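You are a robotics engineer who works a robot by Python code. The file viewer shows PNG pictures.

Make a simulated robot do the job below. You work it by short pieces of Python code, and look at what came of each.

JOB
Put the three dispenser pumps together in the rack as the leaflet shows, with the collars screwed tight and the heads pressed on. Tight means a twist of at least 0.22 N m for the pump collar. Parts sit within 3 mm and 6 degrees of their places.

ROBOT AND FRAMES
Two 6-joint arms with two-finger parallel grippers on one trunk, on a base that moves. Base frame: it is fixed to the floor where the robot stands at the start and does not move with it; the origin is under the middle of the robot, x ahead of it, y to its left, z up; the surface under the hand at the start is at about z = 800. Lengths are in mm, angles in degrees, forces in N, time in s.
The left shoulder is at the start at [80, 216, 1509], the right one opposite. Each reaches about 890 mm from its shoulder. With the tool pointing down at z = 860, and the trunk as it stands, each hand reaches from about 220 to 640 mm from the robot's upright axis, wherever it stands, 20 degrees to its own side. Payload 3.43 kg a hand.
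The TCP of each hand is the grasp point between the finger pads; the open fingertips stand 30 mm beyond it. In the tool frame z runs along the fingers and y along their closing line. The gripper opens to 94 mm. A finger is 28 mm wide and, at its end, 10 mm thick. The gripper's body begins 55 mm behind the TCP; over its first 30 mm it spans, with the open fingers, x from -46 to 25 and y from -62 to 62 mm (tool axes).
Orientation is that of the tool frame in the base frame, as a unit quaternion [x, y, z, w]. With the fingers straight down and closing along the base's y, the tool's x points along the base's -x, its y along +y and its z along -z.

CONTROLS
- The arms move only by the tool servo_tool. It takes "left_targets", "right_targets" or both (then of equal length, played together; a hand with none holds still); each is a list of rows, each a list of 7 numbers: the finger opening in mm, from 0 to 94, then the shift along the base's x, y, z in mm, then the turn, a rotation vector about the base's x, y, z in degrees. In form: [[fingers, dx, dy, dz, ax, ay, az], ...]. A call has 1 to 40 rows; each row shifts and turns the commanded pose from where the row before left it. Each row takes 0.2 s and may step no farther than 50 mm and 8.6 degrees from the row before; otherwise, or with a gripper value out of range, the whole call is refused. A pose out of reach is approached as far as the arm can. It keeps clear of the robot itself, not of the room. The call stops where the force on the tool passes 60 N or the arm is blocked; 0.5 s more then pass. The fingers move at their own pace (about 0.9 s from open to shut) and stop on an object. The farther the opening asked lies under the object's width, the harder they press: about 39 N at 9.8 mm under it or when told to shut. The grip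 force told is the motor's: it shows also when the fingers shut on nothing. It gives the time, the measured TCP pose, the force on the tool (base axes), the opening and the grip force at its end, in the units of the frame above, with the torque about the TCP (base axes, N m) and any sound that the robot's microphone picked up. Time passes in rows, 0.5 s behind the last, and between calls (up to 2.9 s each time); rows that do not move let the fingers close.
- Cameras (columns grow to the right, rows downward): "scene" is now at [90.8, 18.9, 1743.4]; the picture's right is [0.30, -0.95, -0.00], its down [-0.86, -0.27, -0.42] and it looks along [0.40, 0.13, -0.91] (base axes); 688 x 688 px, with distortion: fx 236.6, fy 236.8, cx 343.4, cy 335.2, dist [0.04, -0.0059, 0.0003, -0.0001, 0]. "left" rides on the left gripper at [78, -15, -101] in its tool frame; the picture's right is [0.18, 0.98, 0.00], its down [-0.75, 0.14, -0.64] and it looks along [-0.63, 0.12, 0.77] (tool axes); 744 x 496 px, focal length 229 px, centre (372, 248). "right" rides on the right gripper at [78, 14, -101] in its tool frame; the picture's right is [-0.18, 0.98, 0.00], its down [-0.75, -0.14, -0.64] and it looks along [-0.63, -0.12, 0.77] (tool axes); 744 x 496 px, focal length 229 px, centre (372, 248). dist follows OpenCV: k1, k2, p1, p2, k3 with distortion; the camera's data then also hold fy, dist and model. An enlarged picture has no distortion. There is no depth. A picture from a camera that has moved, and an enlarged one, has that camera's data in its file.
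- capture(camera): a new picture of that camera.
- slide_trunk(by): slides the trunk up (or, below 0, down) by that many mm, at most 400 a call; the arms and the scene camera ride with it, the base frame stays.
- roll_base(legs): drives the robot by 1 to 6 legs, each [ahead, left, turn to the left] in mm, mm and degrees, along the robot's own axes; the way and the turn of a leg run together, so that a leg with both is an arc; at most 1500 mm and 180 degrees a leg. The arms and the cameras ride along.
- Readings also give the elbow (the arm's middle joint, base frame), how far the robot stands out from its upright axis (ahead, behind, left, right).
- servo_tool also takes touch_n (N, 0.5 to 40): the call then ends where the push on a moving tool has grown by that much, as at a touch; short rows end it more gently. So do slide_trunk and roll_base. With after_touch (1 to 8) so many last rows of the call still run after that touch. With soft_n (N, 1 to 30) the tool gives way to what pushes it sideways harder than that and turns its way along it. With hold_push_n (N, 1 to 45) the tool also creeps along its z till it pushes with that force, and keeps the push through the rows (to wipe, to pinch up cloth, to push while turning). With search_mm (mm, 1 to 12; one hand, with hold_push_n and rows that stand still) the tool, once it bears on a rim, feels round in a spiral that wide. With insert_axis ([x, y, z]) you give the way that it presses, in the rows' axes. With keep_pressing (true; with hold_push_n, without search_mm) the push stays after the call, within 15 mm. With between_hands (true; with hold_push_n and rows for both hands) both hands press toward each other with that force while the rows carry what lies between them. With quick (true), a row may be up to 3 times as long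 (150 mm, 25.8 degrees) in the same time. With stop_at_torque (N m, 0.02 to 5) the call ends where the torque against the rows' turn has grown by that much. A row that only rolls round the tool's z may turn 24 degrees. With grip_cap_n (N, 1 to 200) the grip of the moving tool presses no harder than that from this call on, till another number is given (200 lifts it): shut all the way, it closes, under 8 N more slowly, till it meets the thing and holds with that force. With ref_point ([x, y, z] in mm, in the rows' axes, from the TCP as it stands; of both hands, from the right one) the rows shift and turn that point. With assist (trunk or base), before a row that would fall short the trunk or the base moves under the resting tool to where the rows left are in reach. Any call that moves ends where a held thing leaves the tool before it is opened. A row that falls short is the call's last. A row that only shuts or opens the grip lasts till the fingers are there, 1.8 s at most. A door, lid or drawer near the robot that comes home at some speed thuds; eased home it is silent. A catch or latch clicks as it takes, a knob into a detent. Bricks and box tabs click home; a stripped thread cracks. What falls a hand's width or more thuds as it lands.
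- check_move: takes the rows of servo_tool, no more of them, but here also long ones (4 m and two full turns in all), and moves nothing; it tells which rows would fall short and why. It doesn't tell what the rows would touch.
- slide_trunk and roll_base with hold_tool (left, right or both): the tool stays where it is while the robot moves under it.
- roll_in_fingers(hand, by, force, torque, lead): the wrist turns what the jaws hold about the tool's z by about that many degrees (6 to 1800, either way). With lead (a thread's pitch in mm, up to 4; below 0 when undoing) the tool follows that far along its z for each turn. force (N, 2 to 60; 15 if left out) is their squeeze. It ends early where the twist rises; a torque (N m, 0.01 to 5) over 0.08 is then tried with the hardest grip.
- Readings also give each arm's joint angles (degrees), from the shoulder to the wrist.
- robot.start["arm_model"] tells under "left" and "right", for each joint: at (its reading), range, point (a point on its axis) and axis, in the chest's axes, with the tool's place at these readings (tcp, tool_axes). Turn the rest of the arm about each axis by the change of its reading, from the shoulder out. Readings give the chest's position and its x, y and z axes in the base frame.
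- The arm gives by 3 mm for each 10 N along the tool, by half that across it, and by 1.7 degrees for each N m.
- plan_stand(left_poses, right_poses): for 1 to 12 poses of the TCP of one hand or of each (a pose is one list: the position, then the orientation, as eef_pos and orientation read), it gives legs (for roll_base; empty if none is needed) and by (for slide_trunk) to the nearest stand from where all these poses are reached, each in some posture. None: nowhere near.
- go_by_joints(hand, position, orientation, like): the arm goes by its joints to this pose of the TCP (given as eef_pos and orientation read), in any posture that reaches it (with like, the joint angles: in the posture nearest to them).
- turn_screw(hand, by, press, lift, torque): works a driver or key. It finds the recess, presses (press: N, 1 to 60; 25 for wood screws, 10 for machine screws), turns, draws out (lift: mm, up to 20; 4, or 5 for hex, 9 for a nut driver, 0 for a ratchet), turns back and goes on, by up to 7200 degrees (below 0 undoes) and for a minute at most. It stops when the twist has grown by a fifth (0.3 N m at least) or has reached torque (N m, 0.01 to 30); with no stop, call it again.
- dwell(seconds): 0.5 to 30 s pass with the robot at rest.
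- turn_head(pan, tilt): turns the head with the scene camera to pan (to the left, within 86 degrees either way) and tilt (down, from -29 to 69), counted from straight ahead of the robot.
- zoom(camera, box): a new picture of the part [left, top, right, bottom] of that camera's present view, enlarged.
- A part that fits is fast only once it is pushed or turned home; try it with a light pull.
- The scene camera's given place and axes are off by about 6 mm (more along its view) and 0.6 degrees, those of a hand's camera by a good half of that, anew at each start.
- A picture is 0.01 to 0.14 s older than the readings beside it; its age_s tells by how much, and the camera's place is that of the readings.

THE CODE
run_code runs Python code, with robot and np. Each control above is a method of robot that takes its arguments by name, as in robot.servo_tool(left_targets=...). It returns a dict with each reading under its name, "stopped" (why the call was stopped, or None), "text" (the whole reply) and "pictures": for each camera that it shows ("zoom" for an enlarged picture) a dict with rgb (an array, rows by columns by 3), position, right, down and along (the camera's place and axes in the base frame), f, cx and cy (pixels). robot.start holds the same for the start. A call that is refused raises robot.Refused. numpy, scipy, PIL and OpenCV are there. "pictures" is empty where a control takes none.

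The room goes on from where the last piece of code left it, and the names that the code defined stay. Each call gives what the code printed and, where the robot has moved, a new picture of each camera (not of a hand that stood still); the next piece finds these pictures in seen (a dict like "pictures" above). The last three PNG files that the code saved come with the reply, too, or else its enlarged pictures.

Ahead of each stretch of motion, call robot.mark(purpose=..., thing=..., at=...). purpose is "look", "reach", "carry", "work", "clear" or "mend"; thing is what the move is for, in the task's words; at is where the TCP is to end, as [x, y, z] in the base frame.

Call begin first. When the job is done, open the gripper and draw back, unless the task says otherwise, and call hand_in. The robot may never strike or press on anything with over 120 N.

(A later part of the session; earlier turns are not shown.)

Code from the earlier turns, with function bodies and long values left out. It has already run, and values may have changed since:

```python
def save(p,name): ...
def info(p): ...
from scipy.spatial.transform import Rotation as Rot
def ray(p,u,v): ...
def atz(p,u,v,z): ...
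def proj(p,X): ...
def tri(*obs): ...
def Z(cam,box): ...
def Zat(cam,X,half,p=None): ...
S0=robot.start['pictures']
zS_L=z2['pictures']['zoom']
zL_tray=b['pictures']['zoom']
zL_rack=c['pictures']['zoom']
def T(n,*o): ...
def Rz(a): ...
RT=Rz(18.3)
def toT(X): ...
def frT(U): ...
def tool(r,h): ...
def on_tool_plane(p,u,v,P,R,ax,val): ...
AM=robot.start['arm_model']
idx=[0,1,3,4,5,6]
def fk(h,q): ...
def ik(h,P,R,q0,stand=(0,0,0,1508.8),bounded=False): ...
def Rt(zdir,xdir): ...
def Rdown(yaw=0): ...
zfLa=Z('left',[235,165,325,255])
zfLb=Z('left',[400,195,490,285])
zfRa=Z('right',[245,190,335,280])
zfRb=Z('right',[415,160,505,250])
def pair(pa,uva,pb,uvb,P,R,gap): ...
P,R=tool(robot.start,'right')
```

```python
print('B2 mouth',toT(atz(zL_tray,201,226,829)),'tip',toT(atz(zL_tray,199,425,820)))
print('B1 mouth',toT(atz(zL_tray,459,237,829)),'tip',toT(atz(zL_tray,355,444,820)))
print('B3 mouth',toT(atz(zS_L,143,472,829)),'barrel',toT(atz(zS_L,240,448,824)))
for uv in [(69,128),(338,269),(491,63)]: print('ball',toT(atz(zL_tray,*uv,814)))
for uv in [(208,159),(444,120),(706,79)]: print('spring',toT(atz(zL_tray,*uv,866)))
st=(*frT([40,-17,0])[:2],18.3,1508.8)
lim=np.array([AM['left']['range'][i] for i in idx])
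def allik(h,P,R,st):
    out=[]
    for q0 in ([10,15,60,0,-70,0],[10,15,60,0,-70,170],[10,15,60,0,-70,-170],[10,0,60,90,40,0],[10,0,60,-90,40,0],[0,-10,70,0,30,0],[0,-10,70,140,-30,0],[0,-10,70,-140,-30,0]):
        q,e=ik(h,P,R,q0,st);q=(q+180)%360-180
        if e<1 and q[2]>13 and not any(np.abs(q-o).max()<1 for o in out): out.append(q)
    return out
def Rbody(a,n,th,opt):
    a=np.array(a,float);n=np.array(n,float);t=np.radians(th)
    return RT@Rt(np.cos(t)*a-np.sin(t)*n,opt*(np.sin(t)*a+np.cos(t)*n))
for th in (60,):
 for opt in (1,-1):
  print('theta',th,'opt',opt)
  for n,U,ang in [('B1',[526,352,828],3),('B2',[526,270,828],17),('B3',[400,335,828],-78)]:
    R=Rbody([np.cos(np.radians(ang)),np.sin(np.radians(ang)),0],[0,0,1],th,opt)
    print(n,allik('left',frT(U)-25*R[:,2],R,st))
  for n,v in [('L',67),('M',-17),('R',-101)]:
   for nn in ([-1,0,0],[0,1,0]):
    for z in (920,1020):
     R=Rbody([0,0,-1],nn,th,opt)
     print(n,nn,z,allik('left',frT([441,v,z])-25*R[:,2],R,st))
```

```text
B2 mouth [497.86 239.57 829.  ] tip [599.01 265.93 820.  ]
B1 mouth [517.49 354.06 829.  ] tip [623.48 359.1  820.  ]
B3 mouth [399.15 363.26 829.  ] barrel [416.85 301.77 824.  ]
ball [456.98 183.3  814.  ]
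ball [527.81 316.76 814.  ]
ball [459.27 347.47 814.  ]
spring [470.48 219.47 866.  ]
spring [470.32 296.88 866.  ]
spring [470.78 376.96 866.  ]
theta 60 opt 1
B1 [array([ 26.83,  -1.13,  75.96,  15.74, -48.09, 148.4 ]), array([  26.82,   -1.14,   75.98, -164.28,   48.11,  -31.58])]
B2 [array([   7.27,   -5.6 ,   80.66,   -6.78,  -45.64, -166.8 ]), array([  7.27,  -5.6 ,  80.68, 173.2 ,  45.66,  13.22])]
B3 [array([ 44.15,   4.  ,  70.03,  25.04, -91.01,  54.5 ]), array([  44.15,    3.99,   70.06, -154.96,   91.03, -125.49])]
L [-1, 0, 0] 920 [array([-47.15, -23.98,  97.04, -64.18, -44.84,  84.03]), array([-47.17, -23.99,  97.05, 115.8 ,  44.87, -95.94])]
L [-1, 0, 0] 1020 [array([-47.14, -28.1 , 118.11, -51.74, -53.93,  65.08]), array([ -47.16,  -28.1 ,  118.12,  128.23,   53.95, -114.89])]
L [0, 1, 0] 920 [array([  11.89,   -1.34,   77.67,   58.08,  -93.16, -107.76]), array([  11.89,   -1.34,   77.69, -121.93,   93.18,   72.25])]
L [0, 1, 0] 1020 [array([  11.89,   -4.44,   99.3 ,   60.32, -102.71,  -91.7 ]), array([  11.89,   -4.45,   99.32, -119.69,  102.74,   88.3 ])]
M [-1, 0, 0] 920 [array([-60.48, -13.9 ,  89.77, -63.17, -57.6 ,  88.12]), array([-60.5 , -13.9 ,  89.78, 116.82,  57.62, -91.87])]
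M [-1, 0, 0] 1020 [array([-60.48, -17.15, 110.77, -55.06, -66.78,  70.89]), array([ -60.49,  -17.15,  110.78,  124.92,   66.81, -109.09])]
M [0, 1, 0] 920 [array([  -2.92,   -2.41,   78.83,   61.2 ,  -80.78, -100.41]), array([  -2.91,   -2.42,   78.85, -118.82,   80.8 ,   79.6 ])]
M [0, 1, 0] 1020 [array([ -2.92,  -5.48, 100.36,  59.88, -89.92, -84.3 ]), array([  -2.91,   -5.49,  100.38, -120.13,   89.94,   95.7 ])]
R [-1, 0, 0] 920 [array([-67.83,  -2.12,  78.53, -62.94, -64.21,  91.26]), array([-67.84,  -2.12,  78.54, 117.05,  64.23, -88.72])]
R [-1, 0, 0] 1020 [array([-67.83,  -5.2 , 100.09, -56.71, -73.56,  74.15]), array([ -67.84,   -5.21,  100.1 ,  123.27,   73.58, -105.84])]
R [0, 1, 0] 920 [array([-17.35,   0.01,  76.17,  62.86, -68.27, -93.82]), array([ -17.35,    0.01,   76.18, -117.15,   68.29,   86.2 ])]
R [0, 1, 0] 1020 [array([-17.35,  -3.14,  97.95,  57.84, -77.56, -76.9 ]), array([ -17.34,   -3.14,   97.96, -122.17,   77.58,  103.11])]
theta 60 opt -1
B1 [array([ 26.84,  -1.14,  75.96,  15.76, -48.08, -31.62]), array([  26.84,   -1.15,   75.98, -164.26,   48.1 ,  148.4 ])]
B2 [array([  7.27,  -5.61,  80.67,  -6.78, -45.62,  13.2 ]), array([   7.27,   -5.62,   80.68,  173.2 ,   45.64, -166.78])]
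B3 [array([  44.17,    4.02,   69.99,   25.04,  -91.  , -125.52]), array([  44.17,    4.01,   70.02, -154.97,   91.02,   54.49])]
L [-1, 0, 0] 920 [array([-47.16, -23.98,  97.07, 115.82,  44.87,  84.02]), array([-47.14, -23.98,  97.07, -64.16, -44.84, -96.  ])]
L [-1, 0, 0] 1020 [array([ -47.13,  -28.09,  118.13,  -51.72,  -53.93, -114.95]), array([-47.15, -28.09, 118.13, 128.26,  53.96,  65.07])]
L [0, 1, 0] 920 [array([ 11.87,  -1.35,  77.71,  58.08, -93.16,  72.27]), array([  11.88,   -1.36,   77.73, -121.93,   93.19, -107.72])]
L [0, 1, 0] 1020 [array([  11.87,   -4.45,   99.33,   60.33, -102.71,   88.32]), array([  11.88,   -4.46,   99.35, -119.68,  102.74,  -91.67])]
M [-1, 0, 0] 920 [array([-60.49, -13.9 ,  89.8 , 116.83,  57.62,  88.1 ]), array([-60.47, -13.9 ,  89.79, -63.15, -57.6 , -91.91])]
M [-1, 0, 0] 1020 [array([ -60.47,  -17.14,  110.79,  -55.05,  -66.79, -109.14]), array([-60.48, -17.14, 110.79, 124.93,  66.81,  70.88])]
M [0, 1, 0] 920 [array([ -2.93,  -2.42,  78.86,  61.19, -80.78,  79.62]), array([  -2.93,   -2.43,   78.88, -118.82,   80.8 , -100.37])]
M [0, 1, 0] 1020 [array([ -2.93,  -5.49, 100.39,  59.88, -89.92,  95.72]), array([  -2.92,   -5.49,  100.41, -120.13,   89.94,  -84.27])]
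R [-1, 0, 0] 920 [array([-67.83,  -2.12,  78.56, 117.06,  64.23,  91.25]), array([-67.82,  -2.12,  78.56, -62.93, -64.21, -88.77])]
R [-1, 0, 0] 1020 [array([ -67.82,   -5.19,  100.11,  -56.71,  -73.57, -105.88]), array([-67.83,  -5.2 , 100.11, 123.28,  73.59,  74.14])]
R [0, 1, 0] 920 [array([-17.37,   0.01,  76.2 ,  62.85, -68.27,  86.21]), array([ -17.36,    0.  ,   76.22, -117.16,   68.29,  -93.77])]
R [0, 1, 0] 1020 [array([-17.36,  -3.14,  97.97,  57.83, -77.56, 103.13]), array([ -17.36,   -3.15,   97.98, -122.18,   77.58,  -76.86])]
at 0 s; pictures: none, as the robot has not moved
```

```python
def emul(P,R,st):
    Rb=Rz(st[2]);return Rb.T@(np.array(P)-np.array([st[0],st[1],0])),Rb.T@R
def rowsbetween(P0,R0,wps,g=40):
    rows=[]
    for P,R in wps:
        rv=Rot.from_matrix(R@R0.T).as_rotvec(degrees=True)
        rows.append([g,*map(float,P-P0),*map(float,rv)]);P0,R0=P,R
    return rows
P0,R0=tool(robot.start,'left')
for th in (80,):
 for opt in (1,-1):
  for n,v in [('L',67),('M',-17),('R',-101)]:
    wps=[]
    R=Rbody([np.cos(np.radians(14)),np.sin(np.radians(14)),0],[0,0,1],th,opt)
    if opt==1: wps.append(emul(frT([505,240,950]),Rdown(-80),st))
    wps.append(emul(frT([505,240,845]),R,st))
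    wps.append(emul(frT([505,240,950]),R,st))
    R=Rbody([0,0,-1],[0,1,0],th,opt)
    wps.append(emul(frT([441,150,1020]),R,st))
    R=Rbody([0,0,-1],[-1,0,0],th,opt)
    for z in (1020,925):
        wps.append(emul(frT([441,v,z])-15*R[:,2],R,st))
    r=robot.check_move(left_targets=rowsbetween(P0,R0,wps))
    print(th,opt,n,r['text'])
    print(allik('left',frT([441,v,925])-15*R[:,2],R,st))
```

```text
80 1 L left hand would fall short: row 4, 5, 6 (row 4: joint 5 at its end (1 is at the shoulder); short by 56.0 mm and 48.0 degrees; another posture of the arm reaches the last pose; with assist the robot looks for a place from which the rows are in reach)
[array([-51.54, -19.7 ,  79.39,  78.34,  51.95, -59.15]), array([ -51.53,  -19.7 ,   79.39, -101.65,  -51.92,  120.83])]
80 1 M left hand would fall short: row 4, 5, 6 (row 4: joint 5 at its end (1 is at the shoulder); short by 56.0 mm and 48.0 degrees; no clear posture reaches the last pose from here; it does with the base -100.0 mm ahead and 0.0 to the left; it does with the tool turned by [-3.0, 0.0, -15.0] degrees about the base axes; with assist the robot looks for a place from which the rows are in reach)
[array([-64.12,  -9.44,  71.32, -93.17, -62.55, 116.59]), array([-64.14,  -9.45,  71.32,  86.82,  62.57, -63.4 ])]
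80 1 R left hand would fall short: row 4, 5, 6 (row 4: joint 5 at its end (1 is at the shoulder); short by 56.0 mm and 48.0 degrees; no clear posture reaches the last pose from here; it does with the base -71.0 mm ahead and -71.0 to the left; it does with the tool turned by [-5.0, 0.0, -30.0] degrees about the base axes; with assist the robot looks for a place from which the rows are in reach)
[array([-70.76,   3.25,  57.78, -90.3 , -68.39, 117.32]), array([-70.77,   3.24,  57.78,  89.69,  68.41, -62.67])]
80 -1 L left hand would fall short: row 3, 4, 5 (row 3: joint 5 at its end (1 is at the shoulder); short by 57.0 mm and 48.0 degrees; another posture of the arm reaches the last pose; with assist the robot looks for a place from which the rows are in reach)
[array([128.48, -53.95,  79.42,  50.84, -96.11,  19.79]), array([-51.54, -19.71,  79.42,  78.37,  51.94, 120.81]), array([ -51.53,  -19.71,   79.43, -101.62,  -51.92,  -59.2 ])]
80 -1 M left hand would fall short: row 3, 4, 5 (row 3: joint 5 at its end (1 is at the shoulder); short by 57.0 mm and 48.0 degrees; no clear posture reaches the last pose from here; it does with the base -100.0 mm ahead and 0.0 to the left; it does with the tool turned by [-2.0, -11.0, -10.0] degrees about the base axes; with assist the robot looks for a place from which the rows are in reach)
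[array([-64.13,  -9.45,  71.36,  86.84,  62.56, 116.56]), array([-64.12,  -9.45,  71.36, -93.15, -62.54, -63.45])]
80 -1 R left hand would fall short: row 3, 4, 5 (row 3: joint 5 at its end (1 is at the shoulder); short by 57.0 mm and 48.0 degrees; no clear posture reaches the last pose from here; it does with the base -71.0 mm ahead and -71.0 to the left; it does with the tool turned by [-5.0, 0.0, -30.0] degrees about the base axes; with assist the robot looks for a place from which the rows are in reach)
[array([-70.76,   3.23,  57.83,  89.7 ,  68.41, 117.29]), array([-70.75,   3.24,  57.83, -90.29, -68.39, -62.72])]
at 0 s; pictures: scene
```

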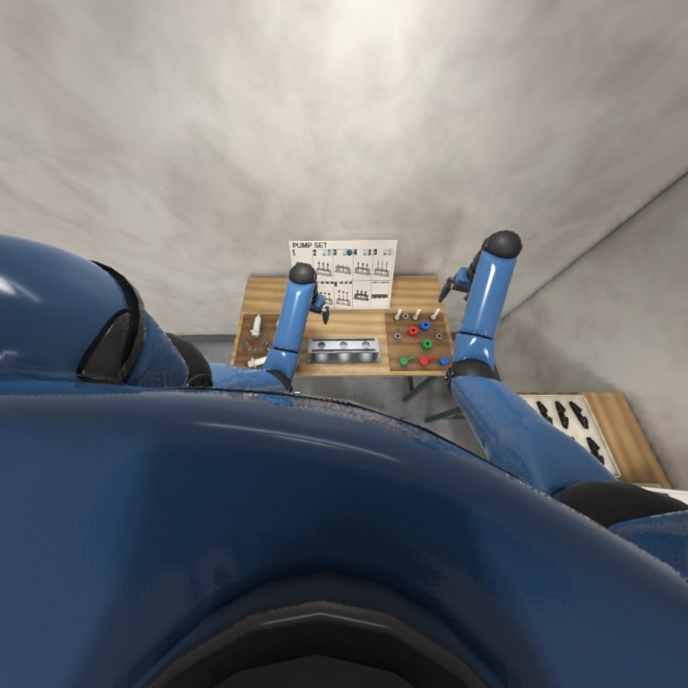

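```python
LAST=dict(robot.start)
def show(r):
    global LAST
    LAST=r
    for h in('left','right'):
        if h+'_eef_pos' in r:
            P,R=tool(r,h);print(h,'T',toT(P),'gap',r[h+'_finger_gap'],'grip',r[h+'_grip_force'],'F',r[h+'_ft_force'],'M',r[h+'_torque'],'q',r[h+'_joint angles'])
    print('stopped:',r['stopped'],'t',r['time_s'],'chest',r.get('chest position'))
    ex=[l for l in r['text'].split('\n') if not any(l.startswith(k) for k in('left_','right_','time_s','trunk','robot x','stands','chest','head pan'))]
    print(ex)
    return r
def snap(cam):
    r=robot.capture(camera=cam);return r['pictures'][cam]
# keep sharp enlargements of the first stand for later triangulation
V0={'left':[Z('left',b) for b in ([430,20,570,113],[540,0,744,136],[450,80,660,220],[270,10,410,103],[150,30,270,110],[30,50,150,130])],
    'right':[Z('right',b) for b in ([270,0,420,100],[330,70,480,170],[360,115,510,215])]}
POSE0={h:tool(robot.start,h) for h in('left','right')}
robot.mark(purpose='reach',thing='pump bodies',at=[float(v) for v in frT([509,240,999])])
r=show(robot.roll_base(legs=[[42,-10,18.3]]))
print(r['robot x, y, heading'],r['chest axes'],r['stands out'])
```

```text
left T [ 505.78  242.03 1001.3 ] gap 93.9 grip 0.2 F [-0.7, -0.6, 0.0] M [0.0, -0.01, 0.01] q [6.2, 6.1, 0.0, 100.1, 0.0, -106.2, -6.2]
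right T [ 644.07 -219.12 1113.1 ] gap 94.0 grip 0.1 F [0.6, -0.6, 0.1] M [0.01, -0.01, 0.0] q [-1.2, 31.4, 0.0, 83.3, 0.0, -114.8, 1.2]
stopped: None t 1.6 chest [41.9, -4.3, 1509.4]
[]
[41.8, -0.6, 18.4] [[0.9481, 0.3181, 0.0004], [-0.3181, 0.9481, 0.0009], [-0.0001, -0.001, 1.0]] [650.0, 389.0, 354.0, 342.0]
at 2 s; pictures: scene, right, left, 035_zoom.png, 036_zoom.png, 037_zoom.png
```

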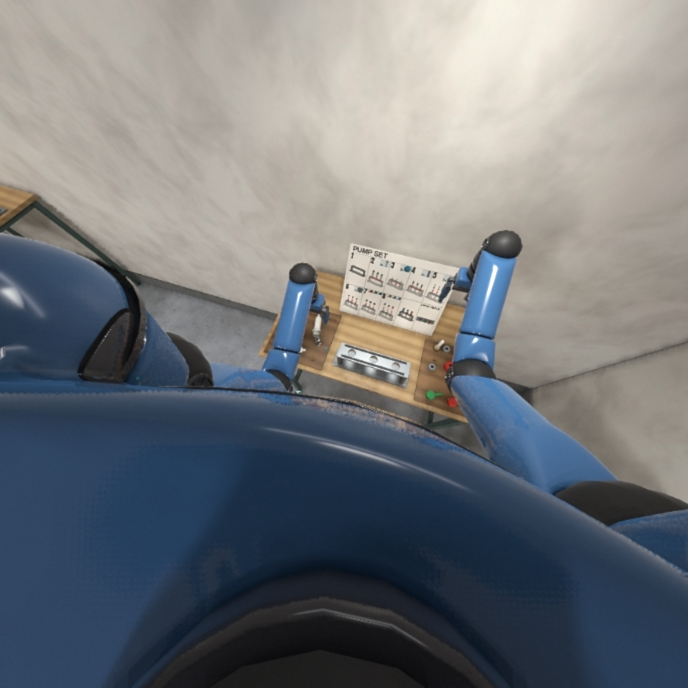

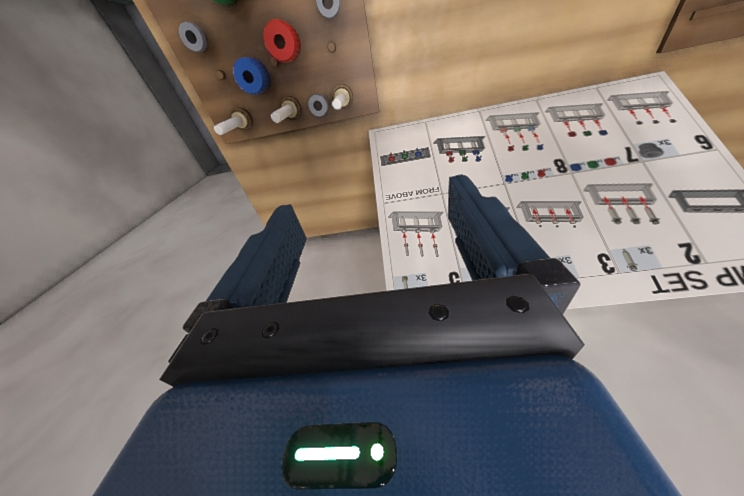

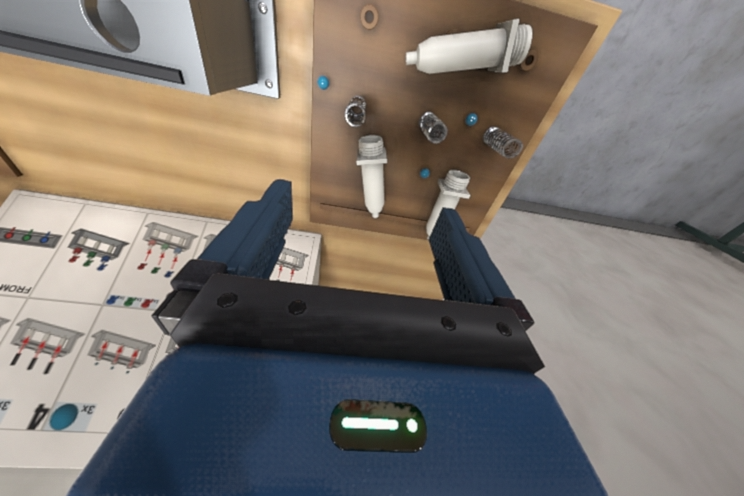

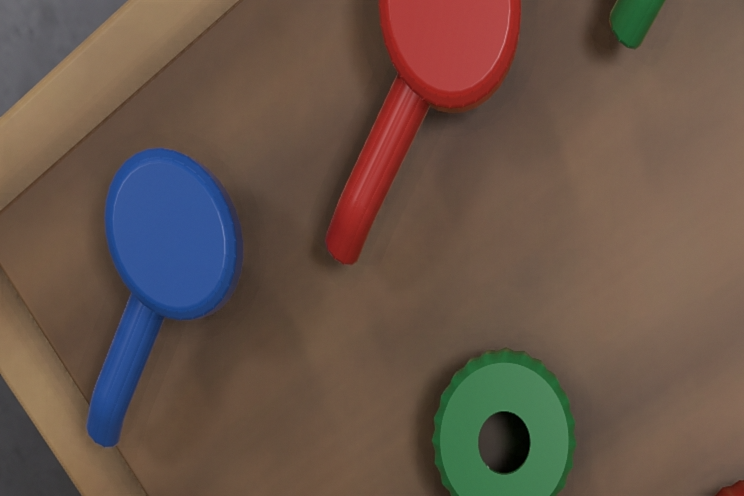

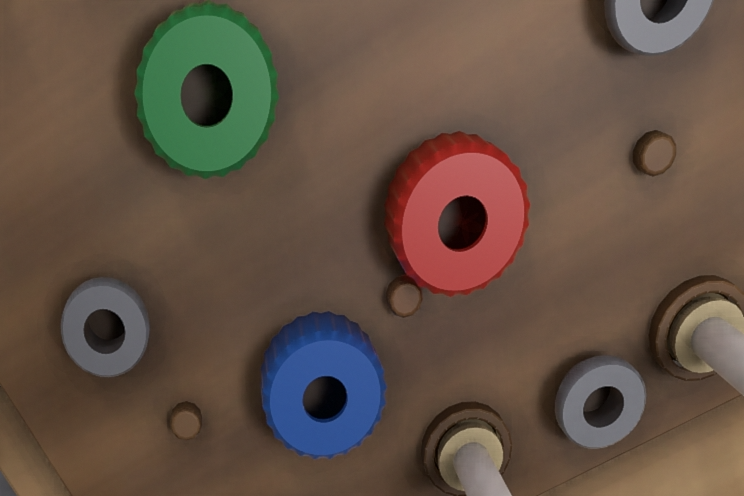

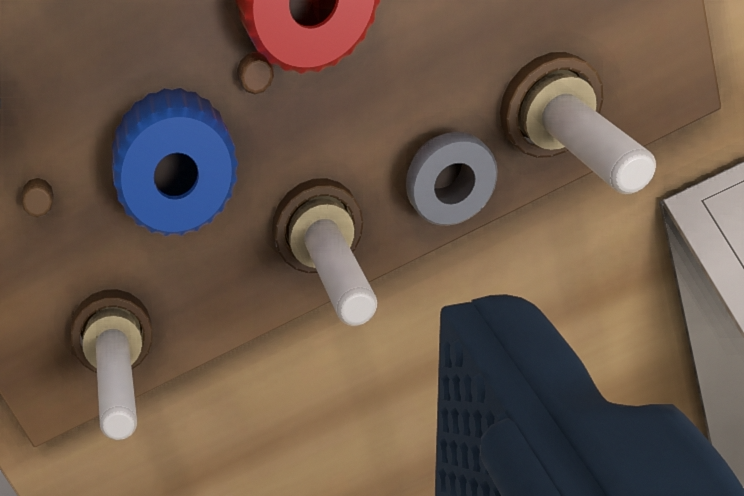

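```python
S1=dict(seen);POSE1={h:tool(r,h) for h in('left','right')}
def camtool(p,P,R):
    return R.T@(np.array(p['position'])-P), R.T@np.stack([p['right'],p['down'],p['along']],1)
np.set_printoptions(precision=4)
for h in('left','right'):
    for S,PO in((S0,POSE0),(S1,POSE1)):
        t,M=camtool(S[h],*PO[h]);print(h,t,M.T.ravel(),S[h]['position'],PO[h][0])
np.set_printoptions(precision=2)
zA=Z('scene',[338,238,448,348])
zB=Z('right',[560,60,744,183])
z1_tray=Z('left',[300,0,640,227])
```

```text
left [  78.1074  -13.4    -103.644 ] [ 0.1839  0.9829  0.0007 -0.7525  0.1412 -0.6432 -0.6323  0.1178  0.7657] [ 390.7  243.6 1102.8] [468.6 257.  999. ]
left [  77.0286  -13.5601 -101.    ] [ 0.1868  0.9824 -0.0007 -0.7528  0.1427 -0.6425 -0.6311  0.1206  0.7662] [ 335.4  351.4 1102.3] [ 404.2  388.6 1001.3]
right [  78.    15.6 -101.3] [-0.1849  0.9828  0.0025 -0.7548 -0.1403 -0.6407 -0.6294 -0.1203  0.7677] [ 526.8 -188.8 1214. ] [ 604.8 -204.4 1112.7]
right [  78.1446   14.1095 -102.3   ] [-0.1813  0.9834 -0.0013 -0.7542 -0.1399 -0.6415 -0.6311 -0.1154  0.7671] [ 601.7  -17.1 1215.4] [ 680.3   -5.8 1113.1]
at 2 s; pictures: 040_zoom.png, 041_zoom.png, 042_zoom.png
```

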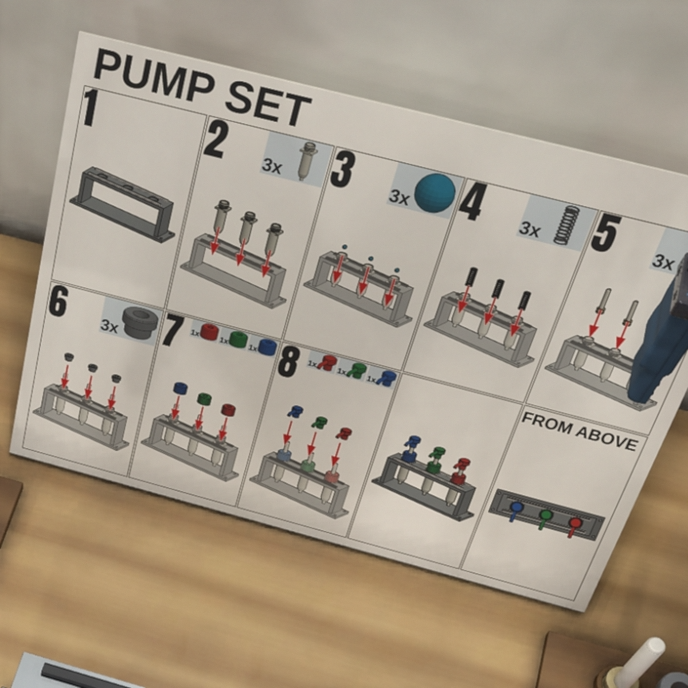

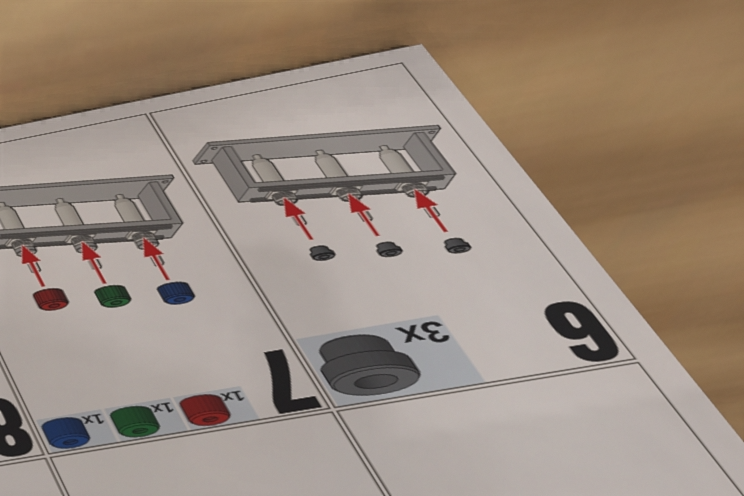

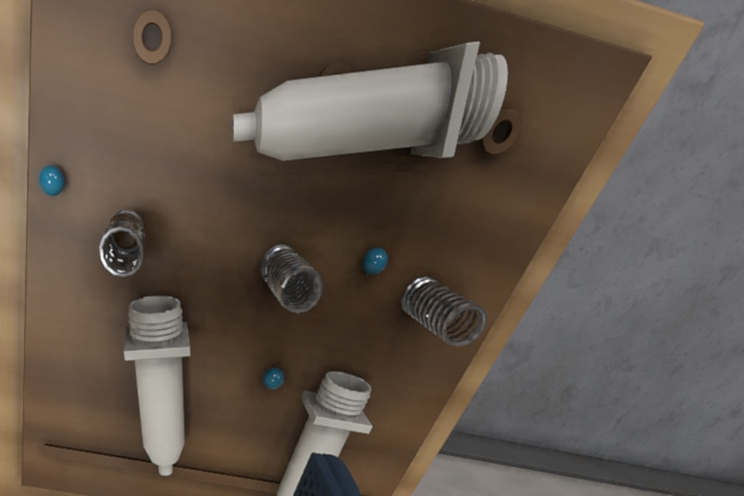

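```python
V1={'B3':Z('left',[400,0,550,100]),'B2':Z('left',[305,90,485,225]),'B1':Z('left',[400,110,550,210])}
```

```text
at 2 s; pictures: 043_zoom.png, 044_zoom.png, 045_zoom.png
```

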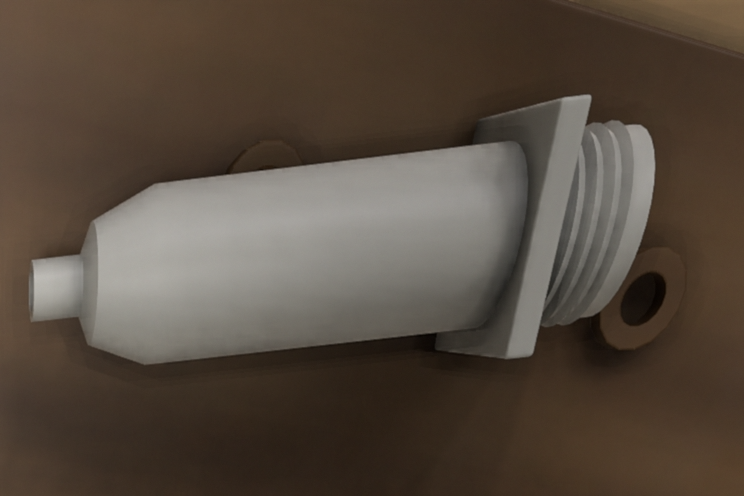

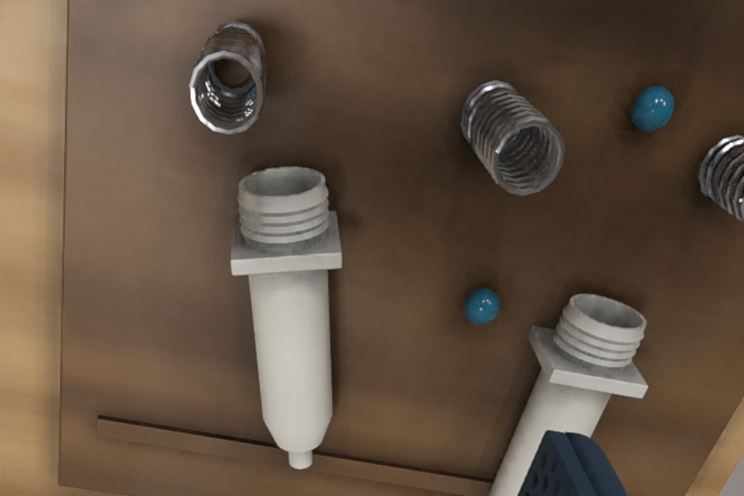

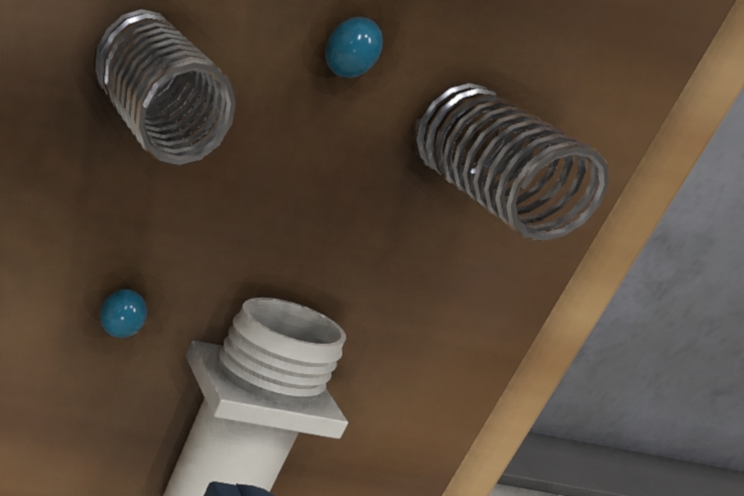

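```python
for i in range(3): save(V0['left'][i],f'v0_{i}.png')
```

```text
at 2 s; pictures: v0_0.png, v0_1.png, v0_2.png
```

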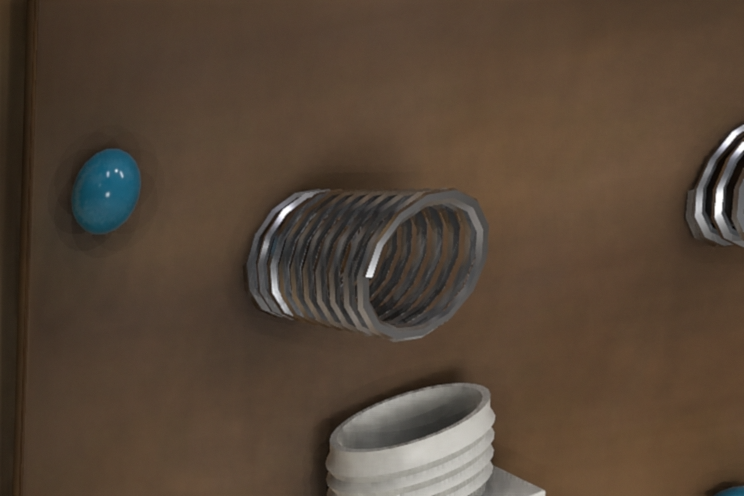

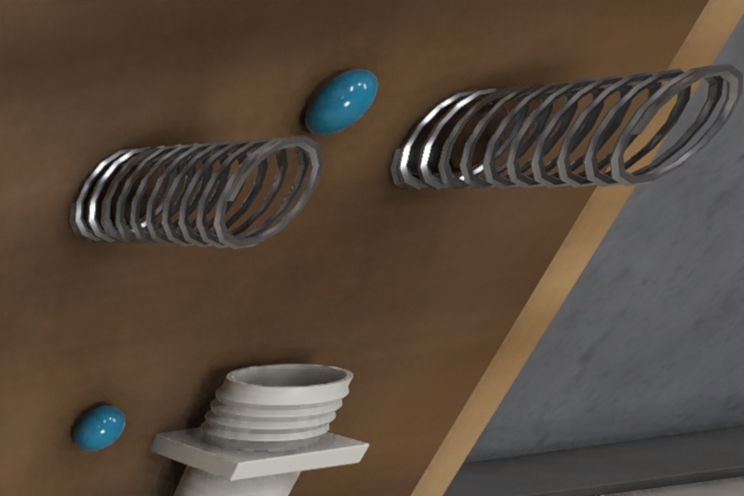

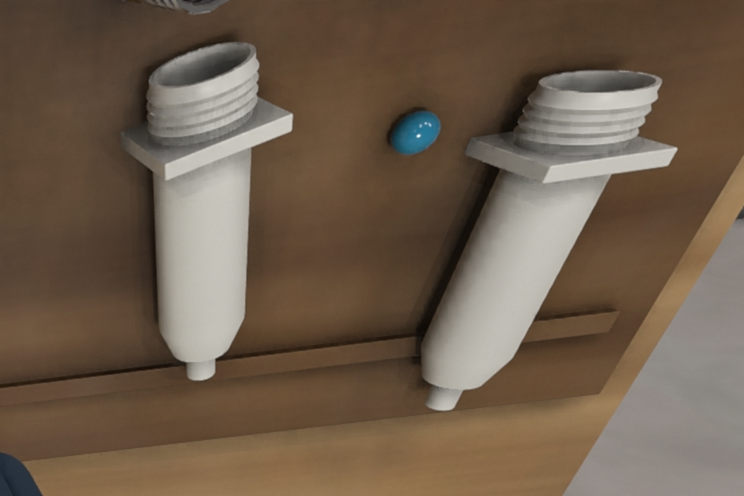

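```python
MC={h:(camtool(S0[h],*POSE0[h])[1]+camtool(S1[h],*POSE1[h])[1])/2 for h in('left','right')}
for h in MC:
    u_,s_,v_=np.linalg.svd(MC[h]);MC[h]=u_@v_
TC={'left':np.array([77.8,-14.3,-101.4]),'right':np.array([77.9,14.4,-101.4])}   # nominal place
OC={'left':np.array([78.4,-10.9,-99.5]),'right':np.array([72.4,14.8,-94.5])}     # best guess of the true place
DR={'left':np.zeros(3),'right':np.zeros(3)}
def campose(p,h):
    M=np.stack([p['right'],p['down'],p['along']],1);u_,s_,v_=np.linalg.svd(M);R=(u_@v_)@MC[h].T
    return np.array(p['position'])-R@TC[h],R
def cor(p,h,pose=None):
    P,R=pose if pose is not None else campose(p,h)
    q=dict(p);M=R@Rot.from_rotvec(DR[h],degrees=True).as_matrix()@MC[h]
    q.update(position=P+R@OC[h],right=M[:,0],down=M[:,1],along=M[:,2]);return q
def avgpose(*ps):
    return np.mean([p[0] for p in ps],0),Rot.from_matrix(np.array([p[1] for p in ps])).mean().as_matrix()
pl0=avgpose(POSE0['left'],campose(S0['left'],'left'));pl1=avgpose(POSE1['left'],campose(S1['left'],'left'))
A0=[cor(p,'left',pl0) for p in V0['left']];A1={k:cor(p,'left',pl1) for k,p in V1.items()}
def TT(n,*o):
    X,e=tri(*o);print(n,toT(X),e);return toT(X)
TT('ball1',(A0[0],106,191),(cor(z1_tray,'left',pl1),52,180))
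TT('ball2',(A0[2],415,132),(A1['B2'],482,306),(A1['B1'],123,313),(A0[1],99,427))
TT('ball3',(A0[1],342,102),(A1['B2'],652,109),(A1['B1'],354,47))
TT('spr1',(A0[0],423,265),(A1['B2'],227,92))
TT('spr2',(A0[1],269,192),(A1['B2'],529,157),(A1['B1'],186,114))
TT('spr3',(A0[1],680,125),(A1['B1'],557,192))
f1=TT('B2 fl top right(mouth face)',(A0[2],165,165),(A1['B2'],231,261))
f2=TT('B2 fl top left',(A0[2],293,114),(A1['B2'],342,254))
f3=TT('B2 fl top right(tip face)',(A0[2],167,180),(A1['B2'],232,275))
f4=TT('B2 fl bottom right',(A0[2],121,132),(A1['B2'],234,218))
m2=TT('B2 mouth',(A0[2],203,64),(A1['B2'],282,181),(A0[0],410,416))
t2=TT('B2 tip',(A0[2],201,375),(A1['B2'],301,464))
print(np.linalg.norm(f1-f2),np.linalg.norm(f1-f3),np.linalg.norm(f1-f4),np.linalg.norm(m2-t2),np.linalg.norm((f1+f2)/2+(f4-f1)/2-m2))
g1=TT('B1 fl top right',(A0[2],551,167),(A1['B1'],221,401))
g2=TT('B1 fl top left',(A0[2],677,148),(A1['B1'],348,423))
g4=TT('B1 fl bot right',(A0[2],470,139),(A1['B1'],192,340))
m1=TT('B1 mouth',(A0[2],600,81),(A1['B1'],294,321))
print(np.linalg.norm(g1-g2),np.linalg.norm(g1-g4))
TT('tray corner',(cor(zL_tray,'left',pl0),26,487),(A1['B2'],59,485))
```

```text
ball1 [457.48 186.37 810.66] [0.08, 0.08]
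ball2 [528.96 320.8  810.04] [0.46, 0.66, 0.45, 0.64]
ball3 [460.38 351.52 810.27] [0.45, 0.32, 0.15]
spr1 [471.78 224.26 857.86] [0.22, 0.22]
spr2 [471.92 305.05 857.38] [0.45, 0.15, 0.35]
spr3 [471.48 384.34 858.62] [0.19, 0.19]
B2 fl top right(mouth face) [520.18 231.42 838.76] [0.34, 0.34]
B2 fl top left [511.75 264.56 838.3 ] [0.42, 0.42]
B2 fl top right(tip face) [524.04 232.36 839.8 ] [0.31, 0.31]
B2 fl bottom right [517.36 230.35 806.32] [0.34, 0.34]
B2 mouth [498.4  243.26 824.08] [0.18, 0.32, 0.17]
B2 tip [601.5  270.16 816.14] [0.48, 0.48]
34.20054538316002 4.113254054459148 32.581619885582676 106.84298169986526 16.779602136092215
B1 fl top right [535.99 343.53 838.19] [0.43, 0.43]
B1 fl top left [535.83 377.75 837.45] [0.52, 0.52]
B1 fl bot right [534.95 343.56 803.95] [0.25, 0.25]
B1 mouth [518.65 359.99 822.32] [0.33, 0.33]
34.233569340927055 34.253338077130756
tray corner [634.4  174.82 808.18] [1.11, 1.11]
at 2 s; pictures: none, as the robot has not moved
```

```python
pB=A1['B3']
for n,uv,z in [('tipface near',(562,99),838.3),('tipface far',(507,358),838.3),('mouthface near',(591,95),838.5),('mouthface far',(533,355),838.5),('bot far',(436,349),804.7),('bot near',(478,119),804.7),('tip',(33,290),816),('tip',(33,290),818)]:
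    print(n,toT(atz(pB,*uv,z)))
print('B1 tip',toT(atz(A0[2],442,406,815.5)))
zr=Z('left',[0,0,290,140])
save(V0['left'][3],'v0_3.png');save(zr,'zr.png');save(Z('left',[60,0,210,100]),'zr2.png')
```

```text
tipface near [384.02 340.31 838.3 ]
tipface far [416.57 349.92 838.3 ]
mouthface near [382.73 344.63 838.5 ]
mouthface far [415.28 354.27 838.5 ]
bot far [416.54 349.93 804.7 ]
bot near [383.77 340.39 804.7 ]
tip [423.31 264.39 816.  ]
tip [423.34 264.16 818.  ]
B1 tip [626.71 364.68 815.5 ]
at 2 s; pictures: v0_3.png, zr.png, zr2.png
```

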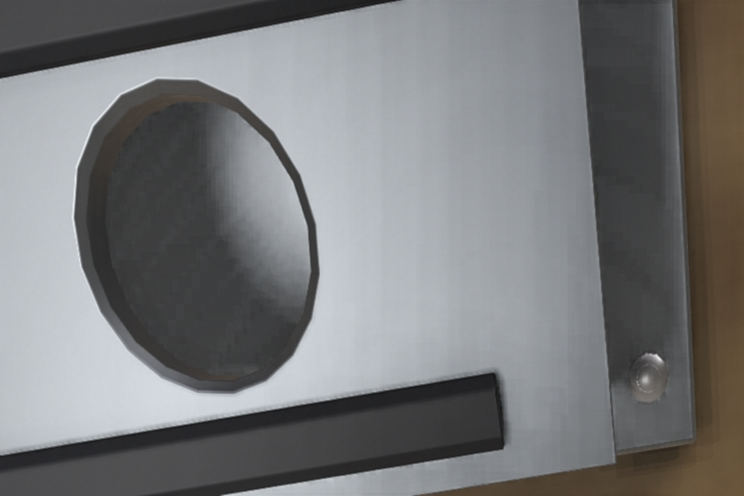

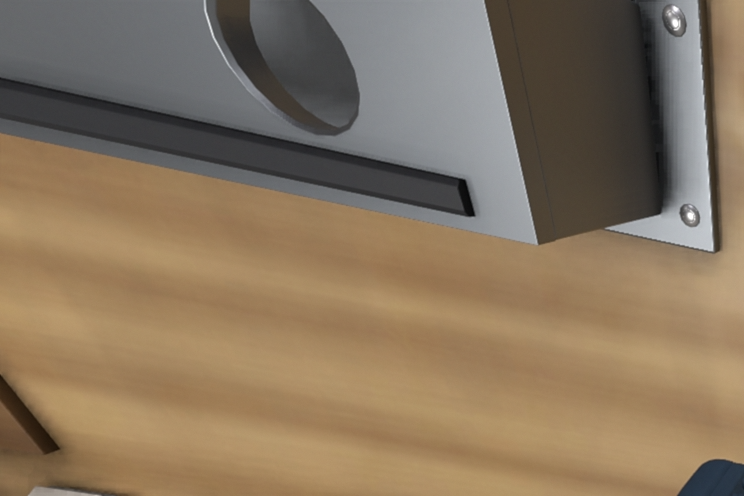

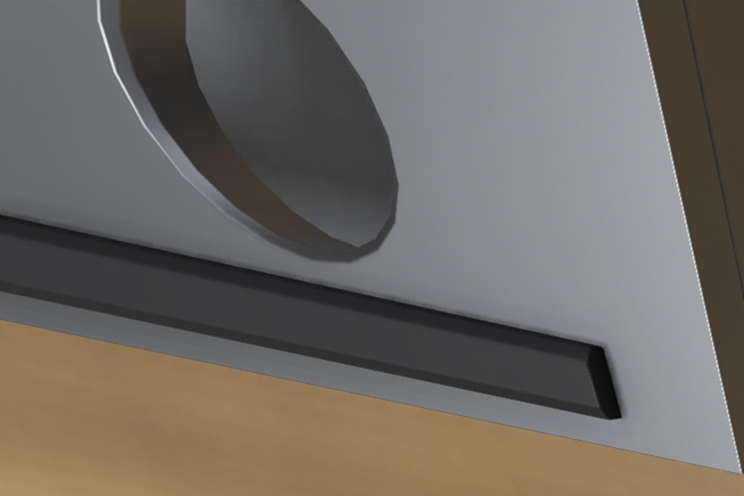

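```python
zr1=cor(zr,'left',pl1);zr2=cor(Z('left',[60,0,210,100]),'left',pl1);zk=cor(zL_rack,'left',pl0)
c1=TT('top corner',(A0[3],614,463),(zr1,538,244),(zr2,742,474))
TT('base corner',(A0[3],692,440),(zr1,716,250))
TT('rail end inner foot',(A0[3],497,373),(zr2,604,346))
TT('rail end outer foot',(A0[3],505,447),(zr2,622,418))
TT('rail end inner top',(A0[3],495,388),(zr2,587,361))
TT('hole vertex',(A0[3],240,392),(zr2,350,261))
def fitcirc(pts):
    pts=np.array(pts)[:,:2];A=np.c_[2*pts,np.ones(len(pts))];s=np.linalg.lstsq(A,(pts**2).sum(1),rcond=None)[0]
    r=np.sqrt(s[2]+s[0]**2+s[1]**2);return s[:2],r,np.std(np.linalg.norm(pts-s[:2],axis=1))
zt=c1[2]
print(fitcirc([toT(atz(A0[3],u,v,zt)) for u,v in [(158,79),(198,80),(240,99),(274,131),(301,176),(316,224),(319,271),(312,318),(295,355),(269,380),(237,392),(199,391),(160,378),(127,349),(99,312),(81,266),(73,217),(77,166),(92,124),(121,95)]]))
print(fitcirc([toT(atz(zr2,u,v,zt)) for u,v in [(100,25),(114,72),(145,125),(185,178),(232,220),(278,248),(320,261),(352,261),(378,249),(395,220),(398,185),(386,136),(364,80)]]))
print('far right corner',toT(atz(zk,110,262,zt)),'far left',toT(atz(zk,682,173,zt)))
print('holes',toT(atz(zk,544,96,zt)),toT(atz(zk,334,134,zt)),toT(atz(zk,142,169,zt)))
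print('near rail inner',toT(atz(A0[3],0,78,zt)),toT(atz(A0[3],390,1,zt)),'far rail inner',toT(atz(A0[3],0,455,zt)),toT(atz(A0[3],497,373,zt)))
save(V0['left'][4],'v0_4.png');save(V0['left'][5],'v0_5.png')
```

```text
top corner [471.92 118.39 899.58] [0.11, 0.11, 0.2]
base corner [481.46 137.8  801.71] [0.23, 0.23]
rail end inner foot [459.62 103.95 900.62] [0.04, 0.04]
rail end outer foot [467.9  103.77 900.67] [0.03, 0.03]
rail end inner top [461.05 103.62 904.58] [0.1, 0.1]
hole vertex [457.32  68.23 893.84] [0.11, 0.11]
(array([441.9 ,  68.53]), np.float64(15.322773107021176), np.float64(0.09036925988265379))
(array([441.9 ,  67.91]), np.float64(15.370850241813146), np.float64(0.10879715525306159))
far right corner [ 471.42 -152.64  899.58] far left [472.21 117.93 899.58]
holes [440.96  68.77 899.58] [440.98 -17.01 899.58] [ 441.07 -103.07  899.58]
near rail inner [424.1   50.16 899.58] [424.02  97.16 899.58] far rail inner [459.61  34.63 899.58] [459.73 103.92 899.58]
at 2 s; pictures: v0_4.png, v0_5.png
```

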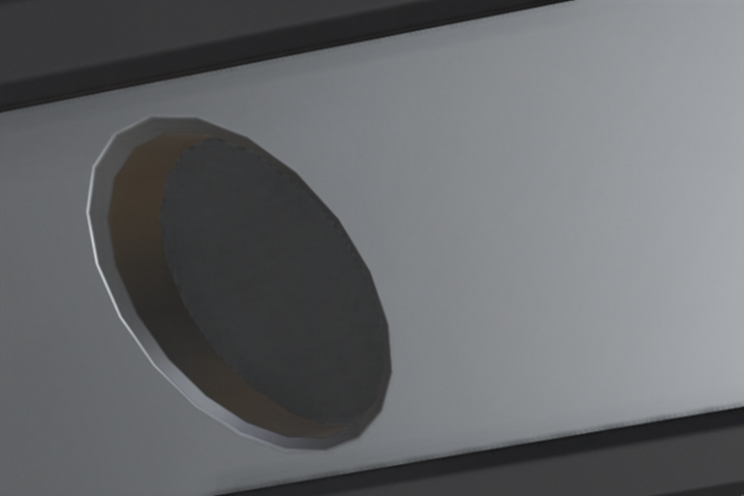

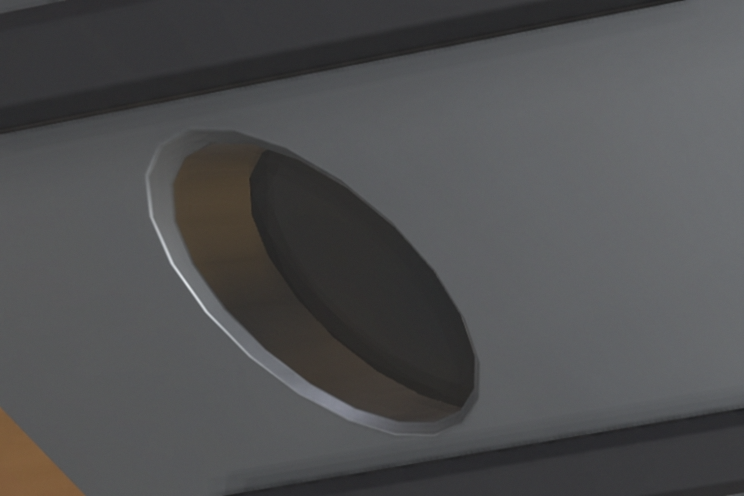

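```python
STAND=(41.5,-3.0,18.45,1509.1)
EST={'left':pl1,'right':avgpose(POSE1['right'],campose(S1['right'],'right'))}
GAP={'left':94.,'right':94.}
def qof(r,h): return np.array([r[h+'_joint angles'][i] for i in idx])
def fkw(h,q):
    p,R,_=fk(h,q);Rb=Rz(STAND[2]);return Rb@p+np.array([STAND[0],STAND[1],STAND[3]]),Rb@R
def slerp(Ra,Rb,t): return Rot.from_rotvec(Rot.from_matrix(Rb@Ra.T).as_rotvec()*t).as_matrix()@Ra
def mix(a,b,t): return (a[0]+(b[0]-a[0])*t,slerp(a[1],b[1],t),a[2]+(b[2]-a[2])*t)
def ang(Ra,Rb): return np.degrees(Rot.from_matrix(Rb@Ra.T).magnitude())
def dense(w,blend):
    # w: list of (P,R,gap); corners are rounded over `blend` mm (one value a waypoint)
    out=[w[0]];cur=w[0]
    for i in range(1,len(w)):
        if i<len(w)-1 and blend[i]>0:
            la=max(np.linalg.norm(w[i][0]-w[i-1][0]),1e-6);lb=max(np.linalg.norm(w[i+1][0]-w[i][0]),1e-6)
            a=mix(w[i],w[i-1],min(blend[i]/la,.5 if i>1 else .9));b=mix(w[i],w[i+1],min(blend[i]/lb,.5 if i<len(w)-2 else .9))
            out+=[mix(cur,a,t) for t in np.linspace(0,1,25)[1:]]
            out+=[mix(mix(a,w[i],t),mix(w[i],b,t),t) for t in np.linspace(0,1,25)[1:]];cur=b
        else:
            out+=[mix(cur,w[i],t) for t in np.linspace(0,1,40)[1:]];cur=w[i]
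    return out
def sample(d,v=40,w=7.8,ease=(2,3)):
    c=np.r_[0,np.cumsum([max(np.linalg.norm(b[0]-a[0])/v,ang(a[1],b[1])/w,1e-7) for a,b in zip(d,d[1:])])]
    n=1
    while True:
        wt=np.array([min(1,(i+1)/(ease[0]+1),(n-i)/(ease[1]+1)) for i in range(n)])
        if wt.sum()>=c[-1]:break
        n+=1
    s=np.cumsum(wt)/wt.sum()*c[-1];out=[]
    for x in s:
        k=min(np.searchsorted(c,x-1e-12),len(c)-1);k=max(k,1);out.append(mix(d[k-1],d[k],min(1,(x-c[k-1])/(c[k]-c[k-1]))))
    return out
def plan(h,wps,blend=None,**kw):
    w=[(EST[h][0],EST[h][1],GAP[h])]+[(np.array(P,float),R,float(g)) for P,R,g in wps]
    blend=[0]+list(blend if blend is not None else [40]*len(wps))
    return sample(dense(w,blend),**kw)
def torows(h,ps):
    P0,R0=EST[h];rows=[]
    for P,R,g in ps:
        rows.append([float(np.clip(g,0,94)),*map(float,P-P0),*map(float,Rot.from_matrix(R@R0.T).as_rotvec(degrees=True))]);P0,R0=P,R
    return rows
def boxpts(lo,hi,st=5):
    ax=[np.linspace(l,u,max(2,int(np.ceil((u-l)/st))+1)) for l,u in zip(lo,hi)]
    G=np.stack(np.meshgrid(*ax,indexing='ij'),-1).reshape(-1,3)
    m=np.zeros(len(G),bool)
    for k in range(3): m|=(G[:,k]==ax[k][0])|(G[:,k]==ax[k][-1])
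    return G[m]
def handpts(h,g):
    o={}
    f=np.vstack([boxpts([-14,g/2,5],[14,g/2+10,30],2),boxpts([-14,g/2,-42],[14,g/2+18,5],3),boxpts([-18,g/2-3,-58],[18,g/2+24,-42],4)])
    o['finger']=np.vstack([f,f*[1,-1,1]])
    o['body']=np.vstack([boxpts([-46,-62,-85],[25,62,-55]),boxpts([-50,-62,-135],[45,62,-85],8),boxpts([-50,-50,-250],[50,50,-135],12)])
    cy=-14 if h=='left' else 14
    o['cam']=boxpts([45,cy-28,-140],[112,cy+28,-80],8)
    return o
def sd_box(lo,hi):
    lo=np.array(lo,float);hi=np.array(hi,float)
    def f(X):
        q=np.abs(X-(lo+hi)/2)-(hi-lo)/2;return np.linalg.norm(np.maximum(q,0),axis=1)+np.minimum(q.max(1),0)
    return f
def sd_cyl(a,b,r):
    a=np.array(a,float);b=np.array(b,float);L=np.linalg.norm(b-a);d=(b-a)/L
    def f(X):
        t=(X-a)@d;q=np.stack([np.linalg.norm(X-a-np.outer(t,d),axis=1)-r,np.abs(t-L/2)-L/2],1)
        return np.linalg.norm(np.maximum(q,0),axis=1)+np.minimum(q.max(1),0)
    return f
def vc(u,v,z0,z1,r): return sd_cyl([u,v,z0],[u,v,z1],r)
ENV={'table':sd_box([355,-490,770],[865,455,800]),'trayL':sd_box([365,172,800],[636,412,804.7]),'trayR':sd_box([365,-450,800],[636,-205,804.7]),
 'rack':sd_box([412,-153,800],[472,119,900.3]),'railF':sd_box([459.6,-138,900],[468,104,904.5]),'railN':sd_box([416,-138,900],[424.1,104,904.5]),
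 'leaflet':lambda X:np.maximum(np.maximum((640+ (X[:,2]-800)*0.55-X[:,0])*0.876,np.abs(X[:,1]+5)-235),X[:,2]-1085),
 'spr1':vc(471.8,224.3,804,858,10),'spr2':vc(471.9,305,804,858,10),'spr3':vc(471.5,384.3,804,858,10),
 'B1':sd_cyl([518.6,360,822.3],[626.7,364.7,815.5],17),'B2':sd_cyl([498.4,243.3,823],[601.5,270.2,816],17),'B3':sd_cyl([394.3,365.5,822.5],[423.3,264.3,816],17)}
def clear(h,ps,held=None,skip=(),thr=15,q=None,prt=True):
    best={};allp=[(EST[h][0],EST[h][1],GAP[h])]+list(ps);fine=[]
    for i,(a,b) in enumerate(zip(allp,allp[1:])): fine+=[(i,mix(a,b,t)) for t in(.5,1)]
    for i,(P,R,g) in fine:
        pts=handpts(h,g)
        if held is not None: pts['held']=held
        for k,X in pts.items():
            W=toT(X@R.T+P)
            for e,f in ENV.items():
                if e in skip or (k,e) in skip: continue
                d=f(W).min()
                if d<best.get((k,e),(thr,))[0]: best[(k,e)]=(round(float(d),1),i)
    q=qof(LAST,h) if q is None else q;Q=[]
    for P,R,g in ps:
        q,e=ik(h,P,R,q,STAND);Q.append(np.r_[q,e])
    Q=np.array(Q)
    if prt: print(len(ps),'rows; clearances',best,'\n qmin',Q.min(0),'\n qmax',Q.max(0),'\n qend',Q[-1],'max dq',np.abs(np.diff(Q,axis=0)).max() if len(Q)>1 else 0)
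    return Q
def unit(v): v=np.array(v,float);return v/np.linalg.norm(v)
def bodygrasp(F,yaw,pitch,th,a1=-2.0,n1=None):
    a=np.array([np.cos(np.radians(yaw))*np.cos(np.radians(pitch)),np.sin(np.radians(yaw))*np.cos(np.radians(pitch)),np.sin(np.radians(pitch))])
    n=unit(np.array([0,0,1.])-a*a[2]);R=Rbody(a,n,th,-1)
    if n1 is None: n1=-15.5+28*np.cos(np.radians(th))
    c=frT(np.array(F)+a1*a+n1*n)
    return c-R@np.array([-14,0,30.]),R,frT(a),frT(n)
F1=np.array([535.4,360.6,821.3])
Pg,Rg,a_,n_=bodygrasp(F1,2.2,-3.7,62)
print(toT(Pg))
pre=Pg+frT([-12,0,55])
ps=plan('left',[(pre+frT([-10,-15,45]),Rg,46),(pre,Rg,46)],blend=[40,0])
clear('left',ps)
print(robot.check_move(left_targets=torows('left',ps))['text'])
clear('left',ps+[(Pg,Rg,46),(Pg,Rg,27)],skip=('B1',));
```

```text
[508.17 359.55 840.66]
7 rows; clearances {('finger', 'spr3'): (14.0, 6)} 
 qmin [   7.76   -4.86   87.96    0.27 -103.06  -28.97    0.  ] 
 qmax [ 27.85   4.54 102.25  11.53 -63.61  -7.49   0.  ] 
 qend [ 27.85  -2.71  87.96  11.53 -63.61 -28.97   0.  ] max dq 10.689654870490088
every row is in reach
9 rows; clearances {('finger', 'spr3'): (2.5, 8), ('finger', 'spr2'): (9.0, 7), ('finger', 'table'): (7.6, 8), ('finger', 'trayL'): (2.9, 8)} 
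 qmin [   7.76   -4.86   72.73    0.27 -103.06  -30.55    0.  ] 
 qmax [ 27.85   4.54 102.25  12.54 -52.84  -7.49   0.  ] 
 qend [ 26.92   1.72  72.73  12.54 -52.84 -30.55   0.  ] max dq 15.234652324379311
at 2 s; pictures: scene
```

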